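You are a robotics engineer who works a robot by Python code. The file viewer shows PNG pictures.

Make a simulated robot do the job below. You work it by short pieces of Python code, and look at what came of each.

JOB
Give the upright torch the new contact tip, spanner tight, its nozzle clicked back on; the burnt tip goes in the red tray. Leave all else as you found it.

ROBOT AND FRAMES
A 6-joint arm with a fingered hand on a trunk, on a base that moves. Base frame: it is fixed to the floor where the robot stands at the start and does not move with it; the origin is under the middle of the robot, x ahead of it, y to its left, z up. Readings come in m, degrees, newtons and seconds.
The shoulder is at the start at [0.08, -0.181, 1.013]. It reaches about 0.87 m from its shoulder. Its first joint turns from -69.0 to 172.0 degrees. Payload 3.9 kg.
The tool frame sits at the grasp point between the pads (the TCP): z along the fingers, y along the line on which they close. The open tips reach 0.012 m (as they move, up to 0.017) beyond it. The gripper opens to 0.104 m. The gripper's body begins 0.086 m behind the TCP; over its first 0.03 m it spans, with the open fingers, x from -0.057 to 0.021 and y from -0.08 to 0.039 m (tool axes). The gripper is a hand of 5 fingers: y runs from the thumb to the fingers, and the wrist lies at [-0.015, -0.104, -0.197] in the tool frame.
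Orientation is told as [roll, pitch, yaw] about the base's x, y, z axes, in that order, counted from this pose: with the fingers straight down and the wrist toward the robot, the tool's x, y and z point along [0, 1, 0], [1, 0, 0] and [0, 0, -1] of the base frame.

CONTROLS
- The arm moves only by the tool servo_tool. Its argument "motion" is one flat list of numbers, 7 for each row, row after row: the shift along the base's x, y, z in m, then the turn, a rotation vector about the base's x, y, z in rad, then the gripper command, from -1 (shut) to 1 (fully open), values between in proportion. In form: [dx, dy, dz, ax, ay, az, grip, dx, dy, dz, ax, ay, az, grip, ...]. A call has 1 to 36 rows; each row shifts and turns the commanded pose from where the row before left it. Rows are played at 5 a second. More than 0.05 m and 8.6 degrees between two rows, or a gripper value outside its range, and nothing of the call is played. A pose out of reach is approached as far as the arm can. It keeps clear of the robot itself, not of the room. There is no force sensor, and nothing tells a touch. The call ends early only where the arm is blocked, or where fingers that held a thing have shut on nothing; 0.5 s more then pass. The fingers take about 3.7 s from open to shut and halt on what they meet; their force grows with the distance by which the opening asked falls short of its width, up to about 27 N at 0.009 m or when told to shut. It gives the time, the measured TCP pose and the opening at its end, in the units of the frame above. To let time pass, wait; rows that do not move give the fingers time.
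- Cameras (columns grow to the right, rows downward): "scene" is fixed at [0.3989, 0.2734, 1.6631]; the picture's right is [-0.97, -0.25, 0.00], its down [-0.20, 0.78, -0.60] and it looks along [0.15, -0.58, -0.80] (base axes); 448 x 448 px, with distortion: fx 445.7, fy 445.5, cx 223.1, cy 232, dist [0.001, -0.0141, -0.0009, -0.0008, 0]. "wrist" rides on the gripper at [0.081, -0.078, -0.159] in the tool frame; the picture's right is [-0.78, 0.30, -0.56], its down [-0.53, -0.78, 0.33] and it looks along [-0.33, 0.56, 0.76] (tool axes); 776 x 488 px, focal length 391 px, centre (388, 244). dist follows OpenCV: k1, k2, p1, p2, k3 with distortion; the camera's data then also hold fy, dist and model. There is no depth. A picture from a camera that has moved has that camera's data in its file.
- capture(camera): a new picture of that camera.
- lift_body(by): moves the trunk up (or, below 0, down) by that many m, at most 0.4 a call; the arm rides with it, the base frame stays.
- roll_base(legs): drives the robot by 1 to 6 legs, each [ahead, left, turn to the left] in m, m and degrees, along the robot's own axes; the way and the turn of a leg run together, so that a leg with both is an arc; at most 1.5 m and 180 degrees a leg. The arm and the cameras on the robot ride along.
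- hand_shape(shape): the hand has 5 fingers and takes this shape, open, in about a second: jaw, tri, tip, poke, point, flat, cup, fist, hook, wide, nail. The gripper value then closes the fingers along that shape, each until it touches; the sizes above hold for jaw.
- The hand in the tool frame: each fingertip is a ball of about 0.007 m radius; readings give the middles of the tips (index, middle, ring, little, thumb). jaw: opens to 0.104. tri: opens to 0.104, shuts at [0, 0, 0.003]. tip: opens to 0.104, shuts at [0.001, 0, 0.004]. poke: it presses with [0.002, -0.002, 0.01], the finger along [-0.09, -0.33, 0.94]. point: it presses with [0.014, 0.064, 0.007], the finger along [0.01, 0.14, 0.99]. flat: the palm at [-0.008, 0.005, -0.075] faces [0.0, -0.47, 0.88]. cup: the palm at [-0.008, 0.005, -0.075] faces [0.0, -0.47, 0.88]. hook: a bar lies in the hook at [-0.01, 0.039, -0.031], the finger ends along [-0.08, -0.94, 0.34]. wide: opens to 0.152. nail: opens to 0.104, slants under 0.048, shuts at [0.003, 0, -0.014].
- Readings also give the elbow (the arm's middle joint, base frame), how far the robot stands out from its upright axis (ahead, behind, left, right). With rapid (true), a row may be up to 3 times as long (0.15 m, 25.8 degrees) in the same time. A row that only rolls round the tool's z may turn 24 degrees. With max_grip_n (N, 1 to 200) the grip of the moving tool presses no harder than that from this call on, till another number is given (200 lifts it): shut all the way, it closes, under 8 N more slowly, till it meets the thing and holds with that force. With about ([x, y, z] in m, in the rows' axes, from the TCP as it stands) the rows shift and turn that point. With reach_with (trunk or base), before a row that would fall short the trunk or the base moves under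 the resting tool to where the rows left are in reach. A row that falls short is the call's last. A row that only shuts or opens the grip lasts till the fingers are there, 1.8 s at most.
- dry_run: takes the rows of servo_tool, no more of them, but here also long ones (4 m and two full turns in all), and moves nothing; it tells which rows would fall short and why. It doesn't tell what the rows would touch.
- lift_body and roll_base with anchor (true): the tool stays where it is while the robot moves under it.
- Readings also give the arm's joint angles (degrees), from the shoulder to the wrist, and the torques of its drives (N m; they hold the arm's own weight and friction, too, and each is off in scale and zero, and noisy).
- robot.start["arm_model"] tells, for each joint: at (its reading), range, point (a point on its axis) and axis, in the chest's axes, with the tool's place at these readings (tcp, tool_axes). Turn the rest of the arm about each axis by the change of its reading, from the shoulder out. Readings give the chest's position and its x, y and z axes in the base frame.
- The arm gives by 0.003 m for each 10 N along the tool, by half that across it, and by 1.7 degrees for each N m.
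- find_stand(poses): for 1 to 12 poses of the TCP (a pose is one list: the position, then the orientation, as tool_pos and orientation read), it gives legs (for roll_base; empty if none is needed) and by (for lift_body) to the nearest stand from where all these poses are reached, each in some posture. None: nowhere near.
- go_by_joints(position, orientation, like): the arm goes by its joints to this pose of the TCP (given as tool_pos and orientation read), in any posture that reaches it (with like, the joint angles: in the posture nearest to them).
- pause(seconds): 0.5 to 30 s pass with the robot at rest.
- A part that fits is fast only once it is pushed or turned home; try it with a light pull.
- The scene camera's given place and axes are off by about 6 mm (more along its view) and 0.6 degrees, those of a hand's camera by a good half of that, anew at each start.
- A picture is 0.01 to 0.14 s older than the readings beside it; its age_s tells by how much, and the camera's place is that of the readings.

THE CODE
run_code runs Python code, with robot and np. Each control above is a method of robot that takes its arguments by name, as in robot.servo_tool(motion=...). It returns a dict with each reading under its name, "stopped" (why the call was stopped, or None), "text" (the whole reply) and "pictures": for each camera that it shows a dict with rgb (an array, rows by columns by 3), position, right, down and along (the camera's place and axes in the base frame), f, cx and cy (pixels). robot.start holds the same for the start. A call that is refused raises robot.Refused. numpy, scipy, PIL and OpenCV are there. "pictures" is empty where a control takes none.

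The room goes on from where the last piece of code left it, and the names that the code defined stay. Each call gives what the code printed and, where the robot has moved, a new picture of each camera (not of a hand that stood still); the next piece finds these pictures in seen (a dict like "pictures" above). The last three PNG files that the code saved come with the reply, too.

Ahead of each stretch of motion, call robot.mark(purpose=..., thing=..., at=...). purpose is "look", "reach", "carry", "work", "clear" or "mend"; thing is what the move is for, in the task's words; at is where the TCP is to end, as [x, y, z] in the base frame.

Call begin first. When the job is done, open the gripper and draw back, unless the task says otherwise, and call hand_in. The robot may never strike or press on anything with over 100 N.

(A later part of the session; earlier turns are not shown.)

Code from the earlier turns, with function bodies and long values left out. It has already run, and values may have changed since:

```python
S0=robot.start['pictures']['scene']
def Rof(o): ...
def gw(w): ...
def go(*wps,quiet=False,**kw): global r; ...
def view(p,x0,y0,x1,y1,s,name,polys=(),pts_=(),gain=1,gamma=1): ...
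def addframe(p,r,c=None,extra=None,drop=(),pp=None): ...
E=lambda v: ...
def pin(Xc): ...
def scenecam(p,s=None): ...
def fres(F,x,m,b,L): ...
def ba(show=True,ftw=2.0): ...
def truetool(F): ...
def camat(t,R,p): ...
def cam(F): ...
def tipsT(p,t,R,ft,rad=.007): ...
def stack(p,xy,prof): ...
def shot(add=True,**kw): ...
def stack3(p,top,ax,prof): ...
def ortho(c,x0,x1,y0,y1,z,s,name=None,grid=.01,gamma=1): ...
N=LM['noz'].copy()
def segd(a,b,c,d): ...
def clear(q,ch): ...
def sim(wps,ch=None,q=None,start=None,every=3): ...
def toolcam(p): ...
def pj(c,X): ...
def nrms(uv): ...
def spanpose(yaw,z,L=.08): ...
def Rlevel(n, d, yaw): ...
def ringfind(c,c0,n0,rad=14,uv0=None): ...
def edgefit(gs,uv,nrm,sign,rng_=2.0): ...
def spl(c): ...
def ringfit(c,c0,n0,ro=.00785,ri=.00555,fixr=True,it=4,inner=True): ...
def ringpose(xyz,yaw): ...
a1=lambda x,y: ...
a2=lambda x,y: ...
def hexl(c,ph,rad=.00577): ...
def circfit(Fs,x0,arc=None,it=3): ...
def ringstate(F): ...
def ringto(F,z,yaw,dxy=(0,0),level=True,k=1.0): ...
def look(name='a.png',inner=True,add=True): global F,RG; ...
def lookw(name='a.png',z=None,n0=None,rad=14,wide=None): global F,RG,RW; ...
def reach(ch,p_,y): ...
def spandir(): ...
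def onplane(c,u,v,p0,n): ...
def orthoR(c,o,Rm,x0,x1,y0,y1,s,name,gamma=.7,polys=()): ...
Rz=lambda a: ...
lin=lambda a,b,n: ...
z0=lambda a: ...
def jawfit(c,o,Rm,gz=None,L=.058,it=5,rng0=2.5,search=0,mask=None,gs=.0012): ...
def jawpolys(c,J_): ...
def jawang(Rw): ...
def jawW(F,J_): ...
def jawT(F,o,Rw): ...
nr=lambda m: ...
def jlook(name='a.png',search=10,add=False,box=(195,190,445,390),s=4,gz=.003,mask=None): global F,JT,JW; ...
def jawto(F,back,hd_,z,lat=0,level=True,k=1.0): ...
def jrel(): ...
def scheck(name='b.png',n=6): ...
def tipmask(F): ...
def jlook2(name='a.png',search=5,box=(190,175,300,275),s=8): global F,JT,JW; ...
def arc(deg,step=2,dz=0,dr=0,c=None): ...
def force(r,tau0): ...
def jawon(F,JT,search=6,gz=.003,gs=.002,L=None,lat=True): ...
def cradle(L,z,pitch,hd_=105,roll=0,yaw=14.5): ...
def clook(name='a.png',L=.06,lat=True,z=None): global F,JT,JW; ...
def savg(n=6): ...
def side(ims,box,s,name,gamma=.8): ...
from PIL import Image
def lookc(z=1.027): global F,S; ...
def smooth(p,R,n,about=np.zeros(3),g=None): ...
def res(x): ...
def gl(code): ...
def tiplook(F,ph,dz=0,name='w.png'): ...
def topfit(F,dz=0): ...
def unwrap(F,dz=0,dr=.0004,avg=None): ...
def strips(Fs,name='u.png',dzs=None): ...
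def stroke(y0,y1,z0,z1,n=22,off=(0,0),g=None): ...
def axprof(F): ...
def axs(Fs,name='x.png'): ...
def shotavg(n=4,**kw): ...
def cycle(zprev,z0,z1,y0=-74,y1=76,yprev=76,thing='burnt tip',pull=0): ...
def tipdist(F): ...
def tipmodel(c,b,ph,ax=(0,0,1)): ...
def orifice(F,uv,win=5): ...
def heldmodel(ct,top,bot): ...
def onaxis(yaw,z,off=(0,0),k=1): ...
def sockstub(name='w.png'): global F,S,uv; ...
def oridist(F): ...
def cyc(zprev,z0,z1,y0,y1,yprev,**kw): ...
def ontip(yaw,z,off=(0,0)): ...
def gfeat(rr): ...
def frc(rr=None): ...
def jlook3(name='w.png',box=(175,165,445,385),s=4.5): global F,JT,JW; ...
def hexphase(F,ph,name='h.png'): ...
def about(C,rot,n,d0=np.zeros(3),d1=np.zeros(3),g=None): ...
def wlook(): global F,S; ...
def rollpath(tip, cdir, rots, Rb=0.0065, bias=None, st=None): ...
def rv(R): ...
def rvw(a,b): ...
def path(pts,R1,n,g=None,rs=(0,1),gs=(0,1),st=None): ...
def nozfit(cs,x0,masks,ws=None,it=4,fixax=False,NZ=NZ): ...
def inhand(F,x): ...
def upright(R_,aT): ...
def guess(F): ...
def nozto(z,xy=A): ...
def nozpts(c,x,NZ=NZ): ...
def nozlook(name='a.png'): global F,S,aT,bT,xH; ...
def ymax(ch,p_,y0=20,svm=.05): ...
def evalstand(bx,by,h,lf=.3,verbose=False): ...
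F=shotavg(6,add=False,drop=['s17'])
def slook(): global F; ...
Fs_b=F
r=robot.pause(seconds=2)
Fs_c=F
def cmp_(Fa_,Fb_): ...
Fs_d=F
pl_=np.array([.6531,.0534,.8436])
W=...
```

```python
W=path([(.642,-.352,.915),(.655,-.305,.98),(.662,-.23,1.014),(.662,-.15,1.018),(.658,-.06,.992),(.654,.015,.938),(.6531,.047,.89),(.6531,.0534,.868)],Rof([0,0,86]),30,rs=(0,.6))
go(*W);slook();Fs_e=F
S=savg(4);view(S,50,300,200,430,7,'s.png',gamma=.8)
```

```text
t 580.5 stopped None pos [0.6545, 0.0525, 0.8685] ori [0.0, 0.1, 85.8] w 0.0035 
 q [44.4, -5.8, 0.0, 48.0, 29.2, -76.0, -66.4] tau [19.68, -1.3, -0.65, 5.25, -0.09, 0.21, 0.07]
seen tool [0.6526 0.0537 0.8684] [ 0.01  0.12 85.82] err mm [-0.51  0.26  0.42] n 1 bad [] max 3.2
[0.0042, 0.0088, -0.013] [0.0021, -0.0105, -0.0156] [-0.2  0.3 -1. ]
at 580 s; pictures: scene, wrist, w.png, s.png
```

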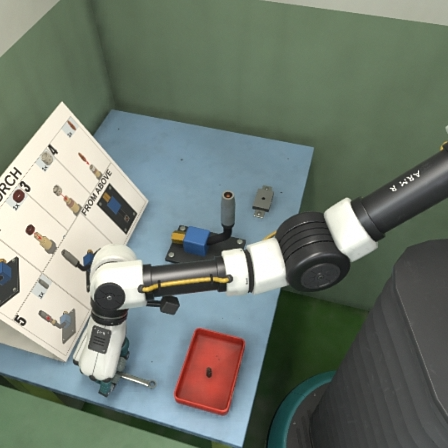

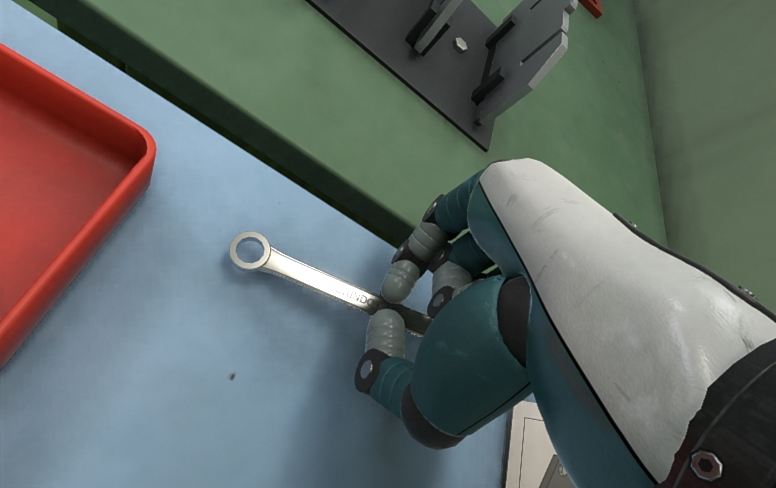

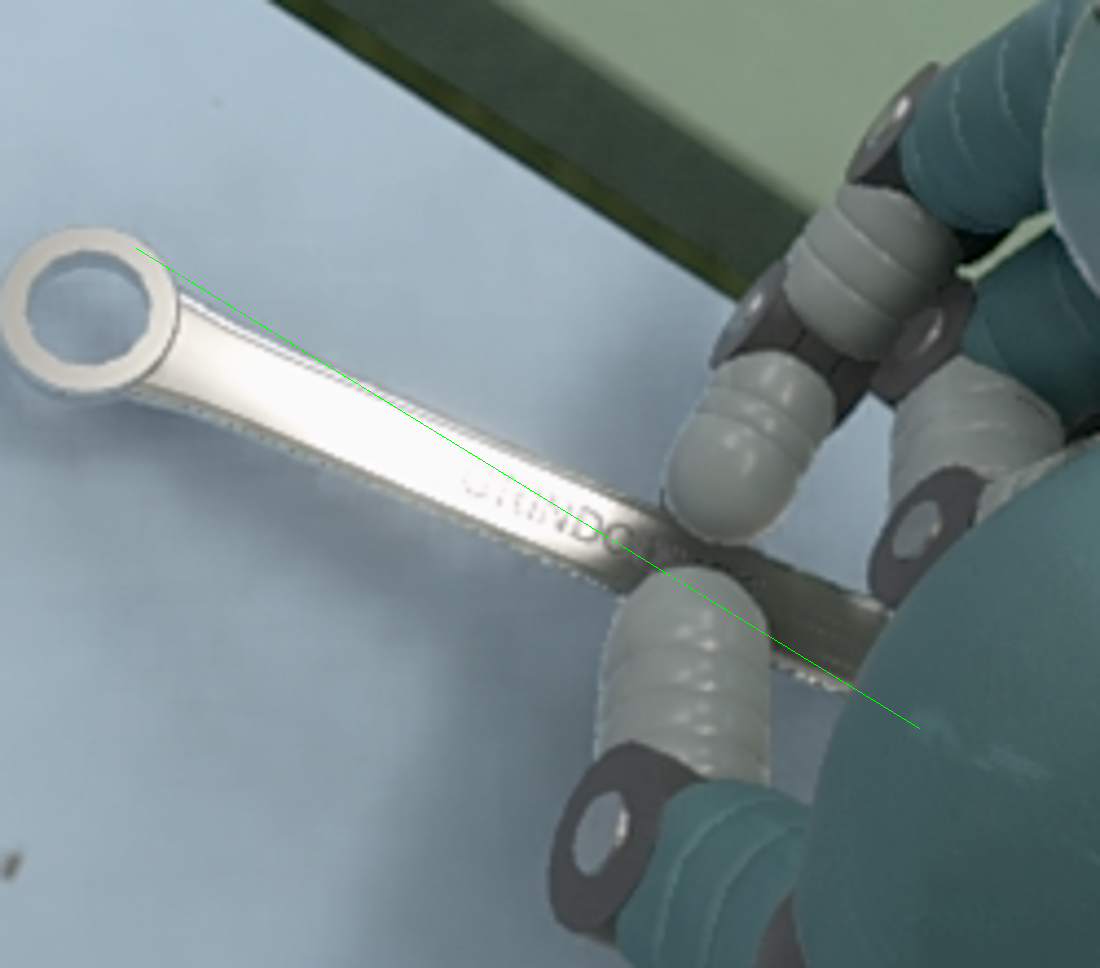

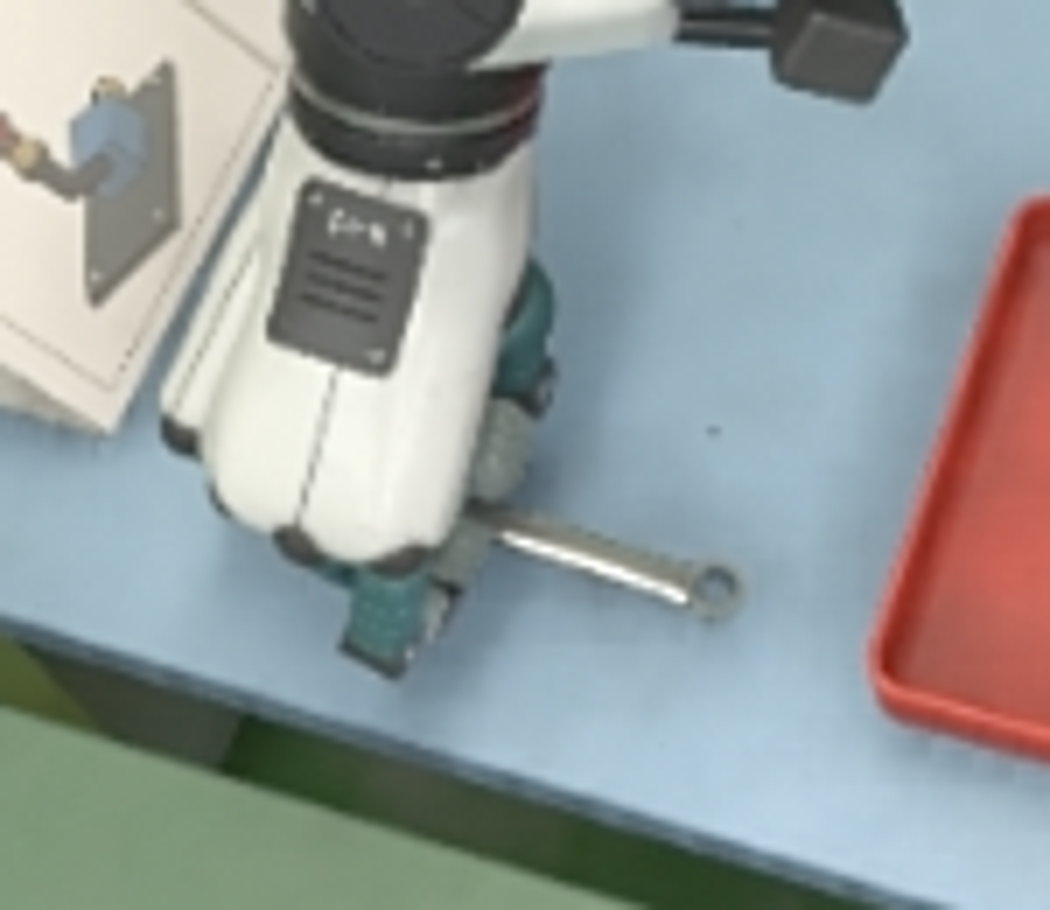

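```python
go(*smooth([.6525,.053,.8442],Rof([0,0,83]),7));print(frc())
robot.mark(purpose="clear",thing="spanner",at=[0.60,0.01,1.04])
go(dict(g=gw(.026),gnow=True,n=1));slook()
W=path([(.652,.052,.875),(.642,.042,.94),(.60,.01,1.04)],Rof([0,0,68]),13,g=gw(.07),rs=(.3,1),gs=(.2,1))
sim(W,every=2);
```

```text
t 582.3 stopped None pos [0.6523, 0.0531, 0.8455] ori [-0.1, -0.2, 82.9] w 0.0044 
 q [44.2, -5.7, 0.0, 43.9, 29.4, -70.6, -66.3] tau [17.77, -1.41, -0.54, 4.54, -0.26, 0.08, 0.07]
[0.1 0.3 1.5]
t 583.8 stopped None pos [0.6526, 0.0521, 0.8451] ori [-0.1, -0.2, 82.9] w 0.0257 
 q [44.2, -5.7, 0.0, 43.9, 29.4, -70.6, -66.3] tau [18.89, -0.59, -0.36, 5.33, -0.13, 0.16, 0.11]
seen tool [0.6523 0.0541 0.8447] [-0.07 -0.18 82.99] err mm [-0.15  1.09  0.5 ] n 1 bad [] max 3.2
[0.0031, 0.0213, -0.0129] [0.0022, -0.0224, -0.0156] [ 0.1 -0.1 -0.8]
[0.6525 0.0529 0.8509] [ 0.  0. 83.] [ 44.  -6.   0.  44.  30. -71. -66.] e 0.0 m 17 sv 0.057 [134, 149, 203, 203, 219]
[0.6519 0.0518 0.8776] [ 0.  0. 83.] [ 43.  -6.   0.  52.  28. -77. -63.] e 0.0 m 17 sv 0.073 [135, 150, 202, 202, 218]
[0.6474 0.047  0.916 ] [ 0.  0. 82.] [ 40.  -6.   0.  63.  27. -84. -58.] e 0.0 m 16 sv 0.093 [138, 153, 201, 201, 214]
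[0.6367 0.0375 0.9576] [ 0.  0. 79.] [ 38.  -7.   0.  76.  25. -91. -51.] e 0.0 m 16 sv 0.117 [142, 157, 198, 198, 216]
[0.6217 0.0259 0.9954] [ 0.  0. 74.] [ 35.  -7.   0.  87.  23. -97. -44.] e 0.0 m 15 sv 0.136 [149, 164, 198, 198, 223]
[0.6078 0.0157 1.0245] [ 0.  0. 70.] [  34.   -8.    0.   95.   20. -102.  -39.] e 0.0 m 12 sv 0.132 [157, 172, 203, 203, 234]
[0.6  0.01 1.04] [ 0.  0. 68.] [  33.   -9.    0.   99.   19. -105.  -36.] e 0.0001 m 10 sv 0.124 [161, 176, 208, 206, 241]
at 584 s; pictures: scene, wrist, w.png
```

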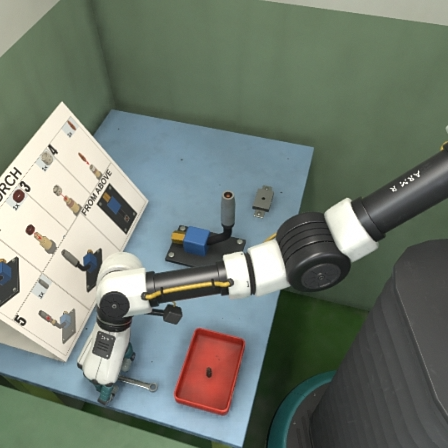

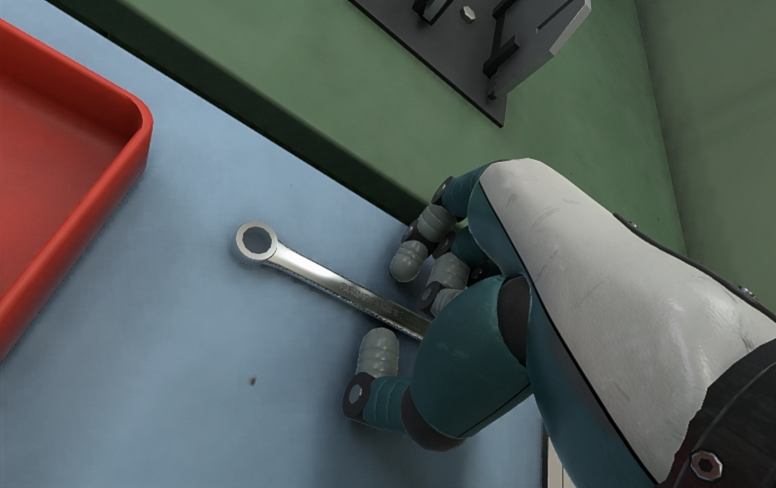

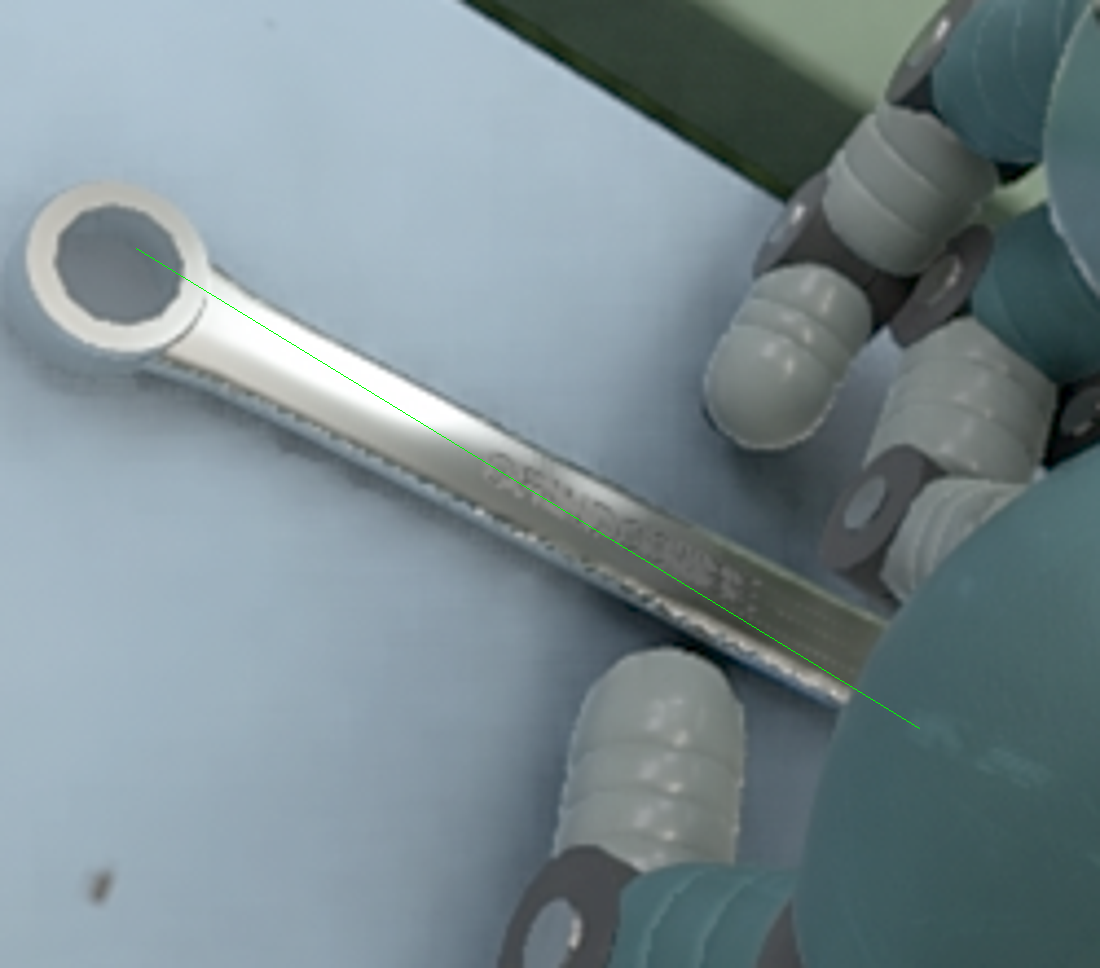

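```python
Sp=savg(6)
W=path([(.652,.053,.875),(.642,.052,.935),(.605,.05,1.005)],Rof([0,0,72]),15,g=1,rs=(.3,1),gs=(.1,1))
sim(W,every=5)
robot.mark(purpose="clear",thing="spanner",at=[0.605,0.05,1.005])
go(*W,max_grip_n=200)
Se=savg(6)
Image.fromarray(np.hstack([S0['rgb'],Se['rgb']]).astype(np.uint8)).resize((1792,896),Image.BICUBIC).save('s.png')
for nm,S_ in [('start',S0),('before retreat',Sp),('end',Se)]:
    sc=scenecam(S_);g_=spl(sc);best=[]
    m,n=[np.vstack(k[:3]) for k in nozpts(sc,np.r_[N,0,0])];e,st=edgefit(g_,m,n,0,1.2)
    m2=np.vstack(nozpts(sc,np.r_[N+[0,0,.001],0,0])[0][:3]);a_=((m2-m)*n).sum(1);b_=((e-m)*n).sum(1);w_=np.clip(st/12,0,1)
    print(nm,'nozzle dz mm',round(float((w_*a_*b_).sum()/(w_*a_*a_).sum()),2))
Image.fromarray(np.hstack([S_['rgb'][180:245,205:250] for S_ in (S0,Sp,Se)]).astype(np.uint8)).resize((1620,780),Image.BICUBIC).save('n.png')
```

```text
[0.6525 0.053  0.8487] [ 0.  0. 83.] [ 44.  -6.   0.  44.  30. -71. -66.] e 0.0 m 17 sv 0.055 [134, 149, 203, 203, 219]
[0.6489 0.0526 0.9064] [ 0.  0. 82.] [ 41.  -6.   0.  60.  27. -82. -59.] e 0.0 m 16 sv 0.087 [140, 155, 204, 204, 220]
[0.623  0.0509 0.9759] [ 0.  0. 76.] [ 36. -10.   0.  81.  21. -93. -47.] e 0.0 m 13 sv 0.128 [164, 179, 209, 209, 238]
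[0.605 0.05  1.005] [ 0.  0. 72.] [ 34. -12.   0.  90.  17. -98. -42.] e 0.0001 m 10 sv 0.136 [182, 196, 217, 217, 253]
t 587.1 stopped None pos [0.6068, 0.0479, 1.0048] ori [-0.2, 0.0, 72.0] w 0.0996 
 q [34.4, -12.7, 0.0, 89.8, 16.1, -98.4, -42.2] tau [16.21, -2.38, 0.05, 4.69, -0.15, 0.2, 0.21]
start nozzle dz mm -0.02
before retreat nozzle dz mm -0.08
end nozzle dz mm -0.06
at 587 s; pictures: scene, wrist, s.png, n.png
```

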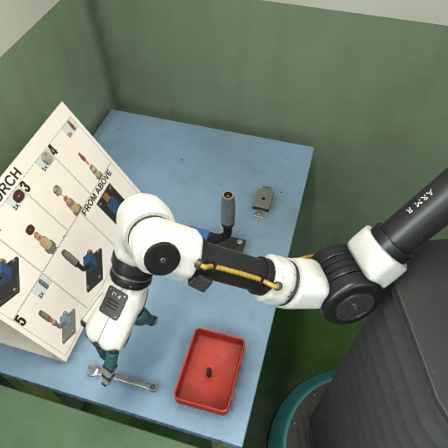

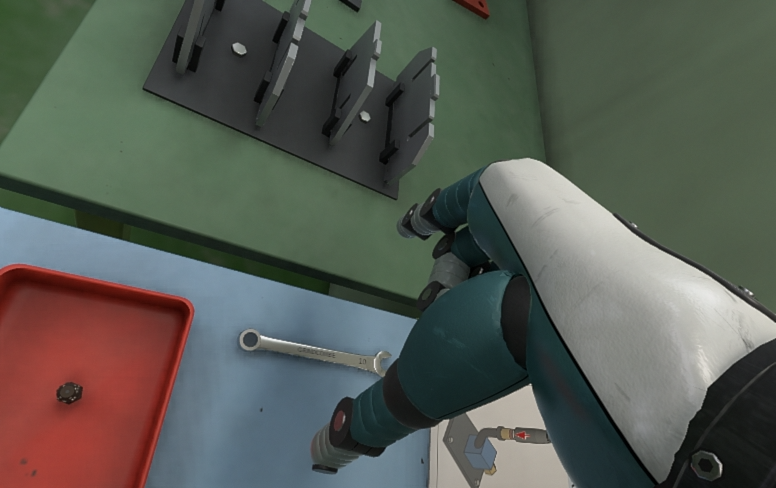

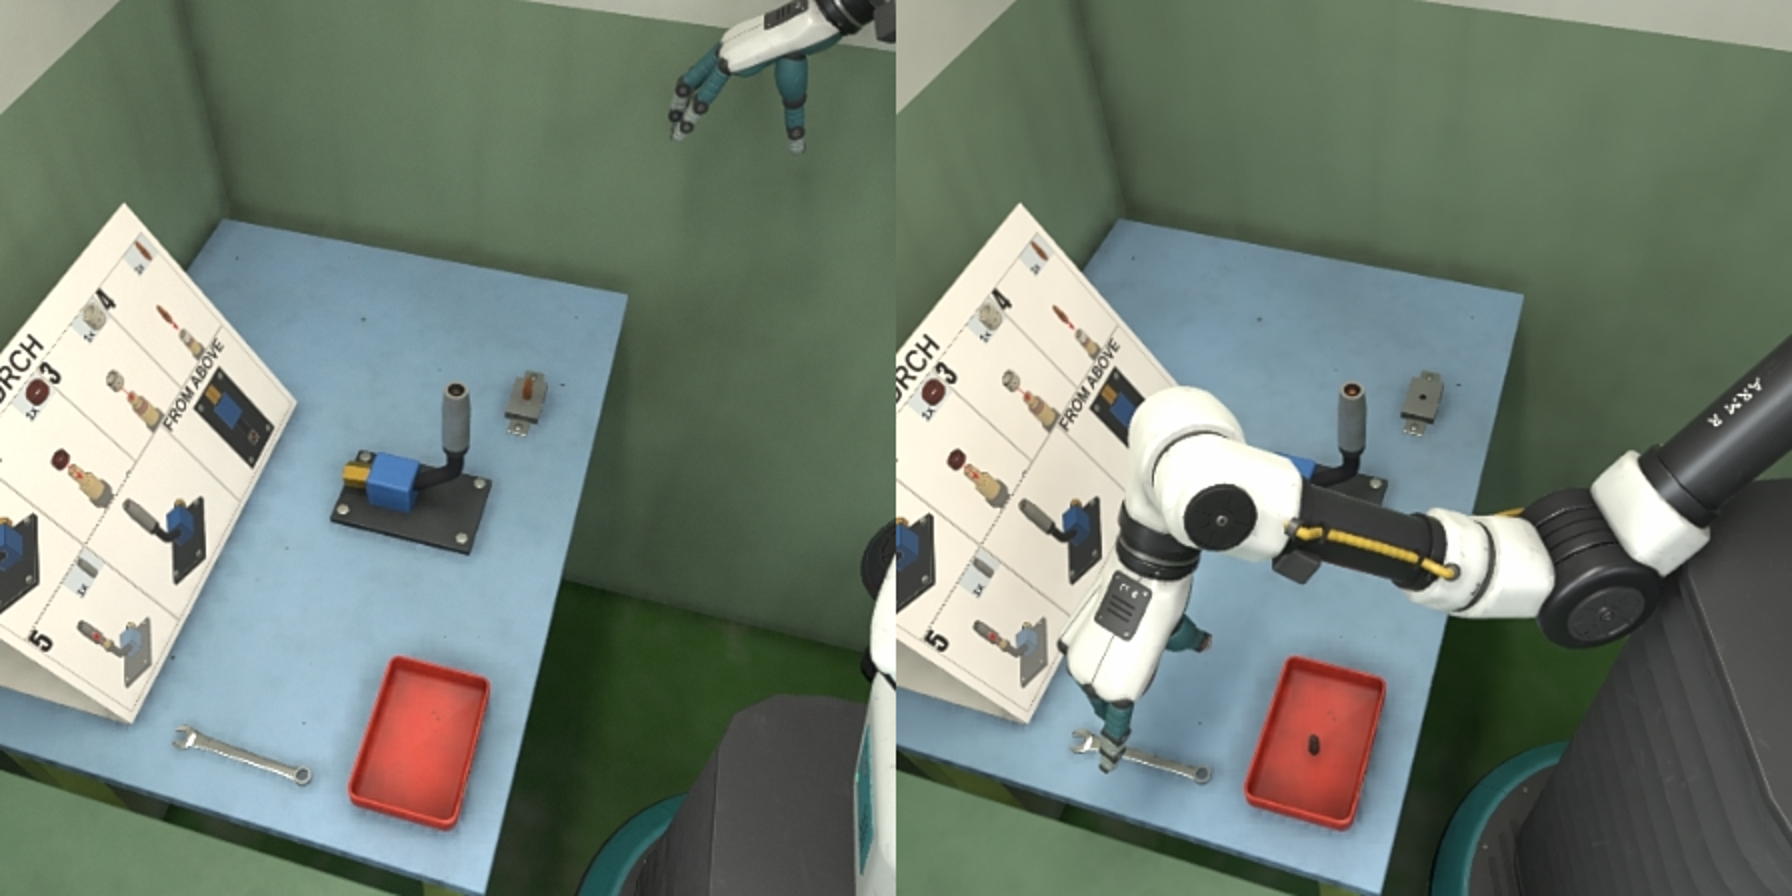

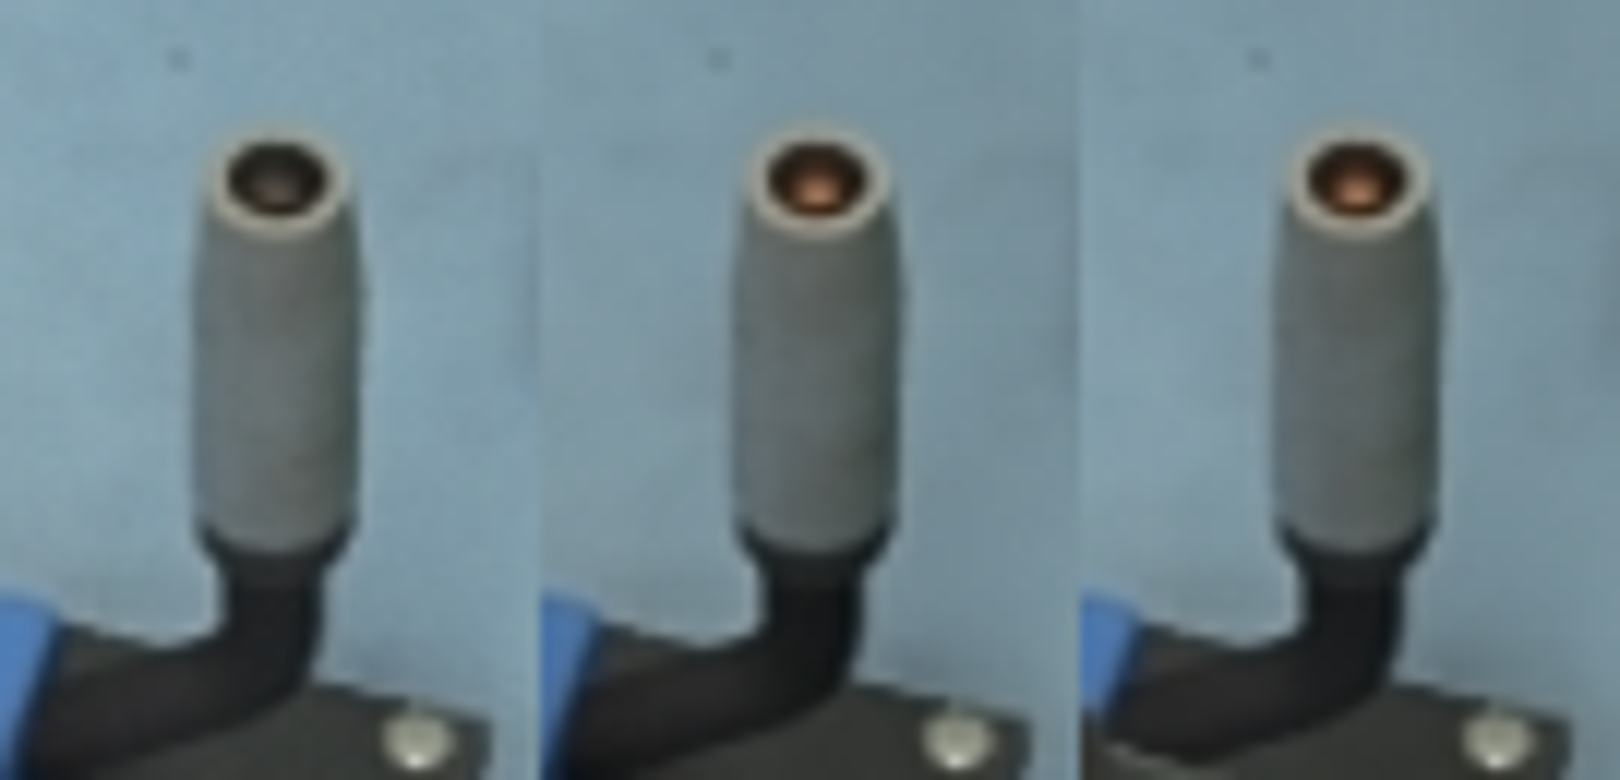

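Request:
hand_in()

```text
Handed in.
```

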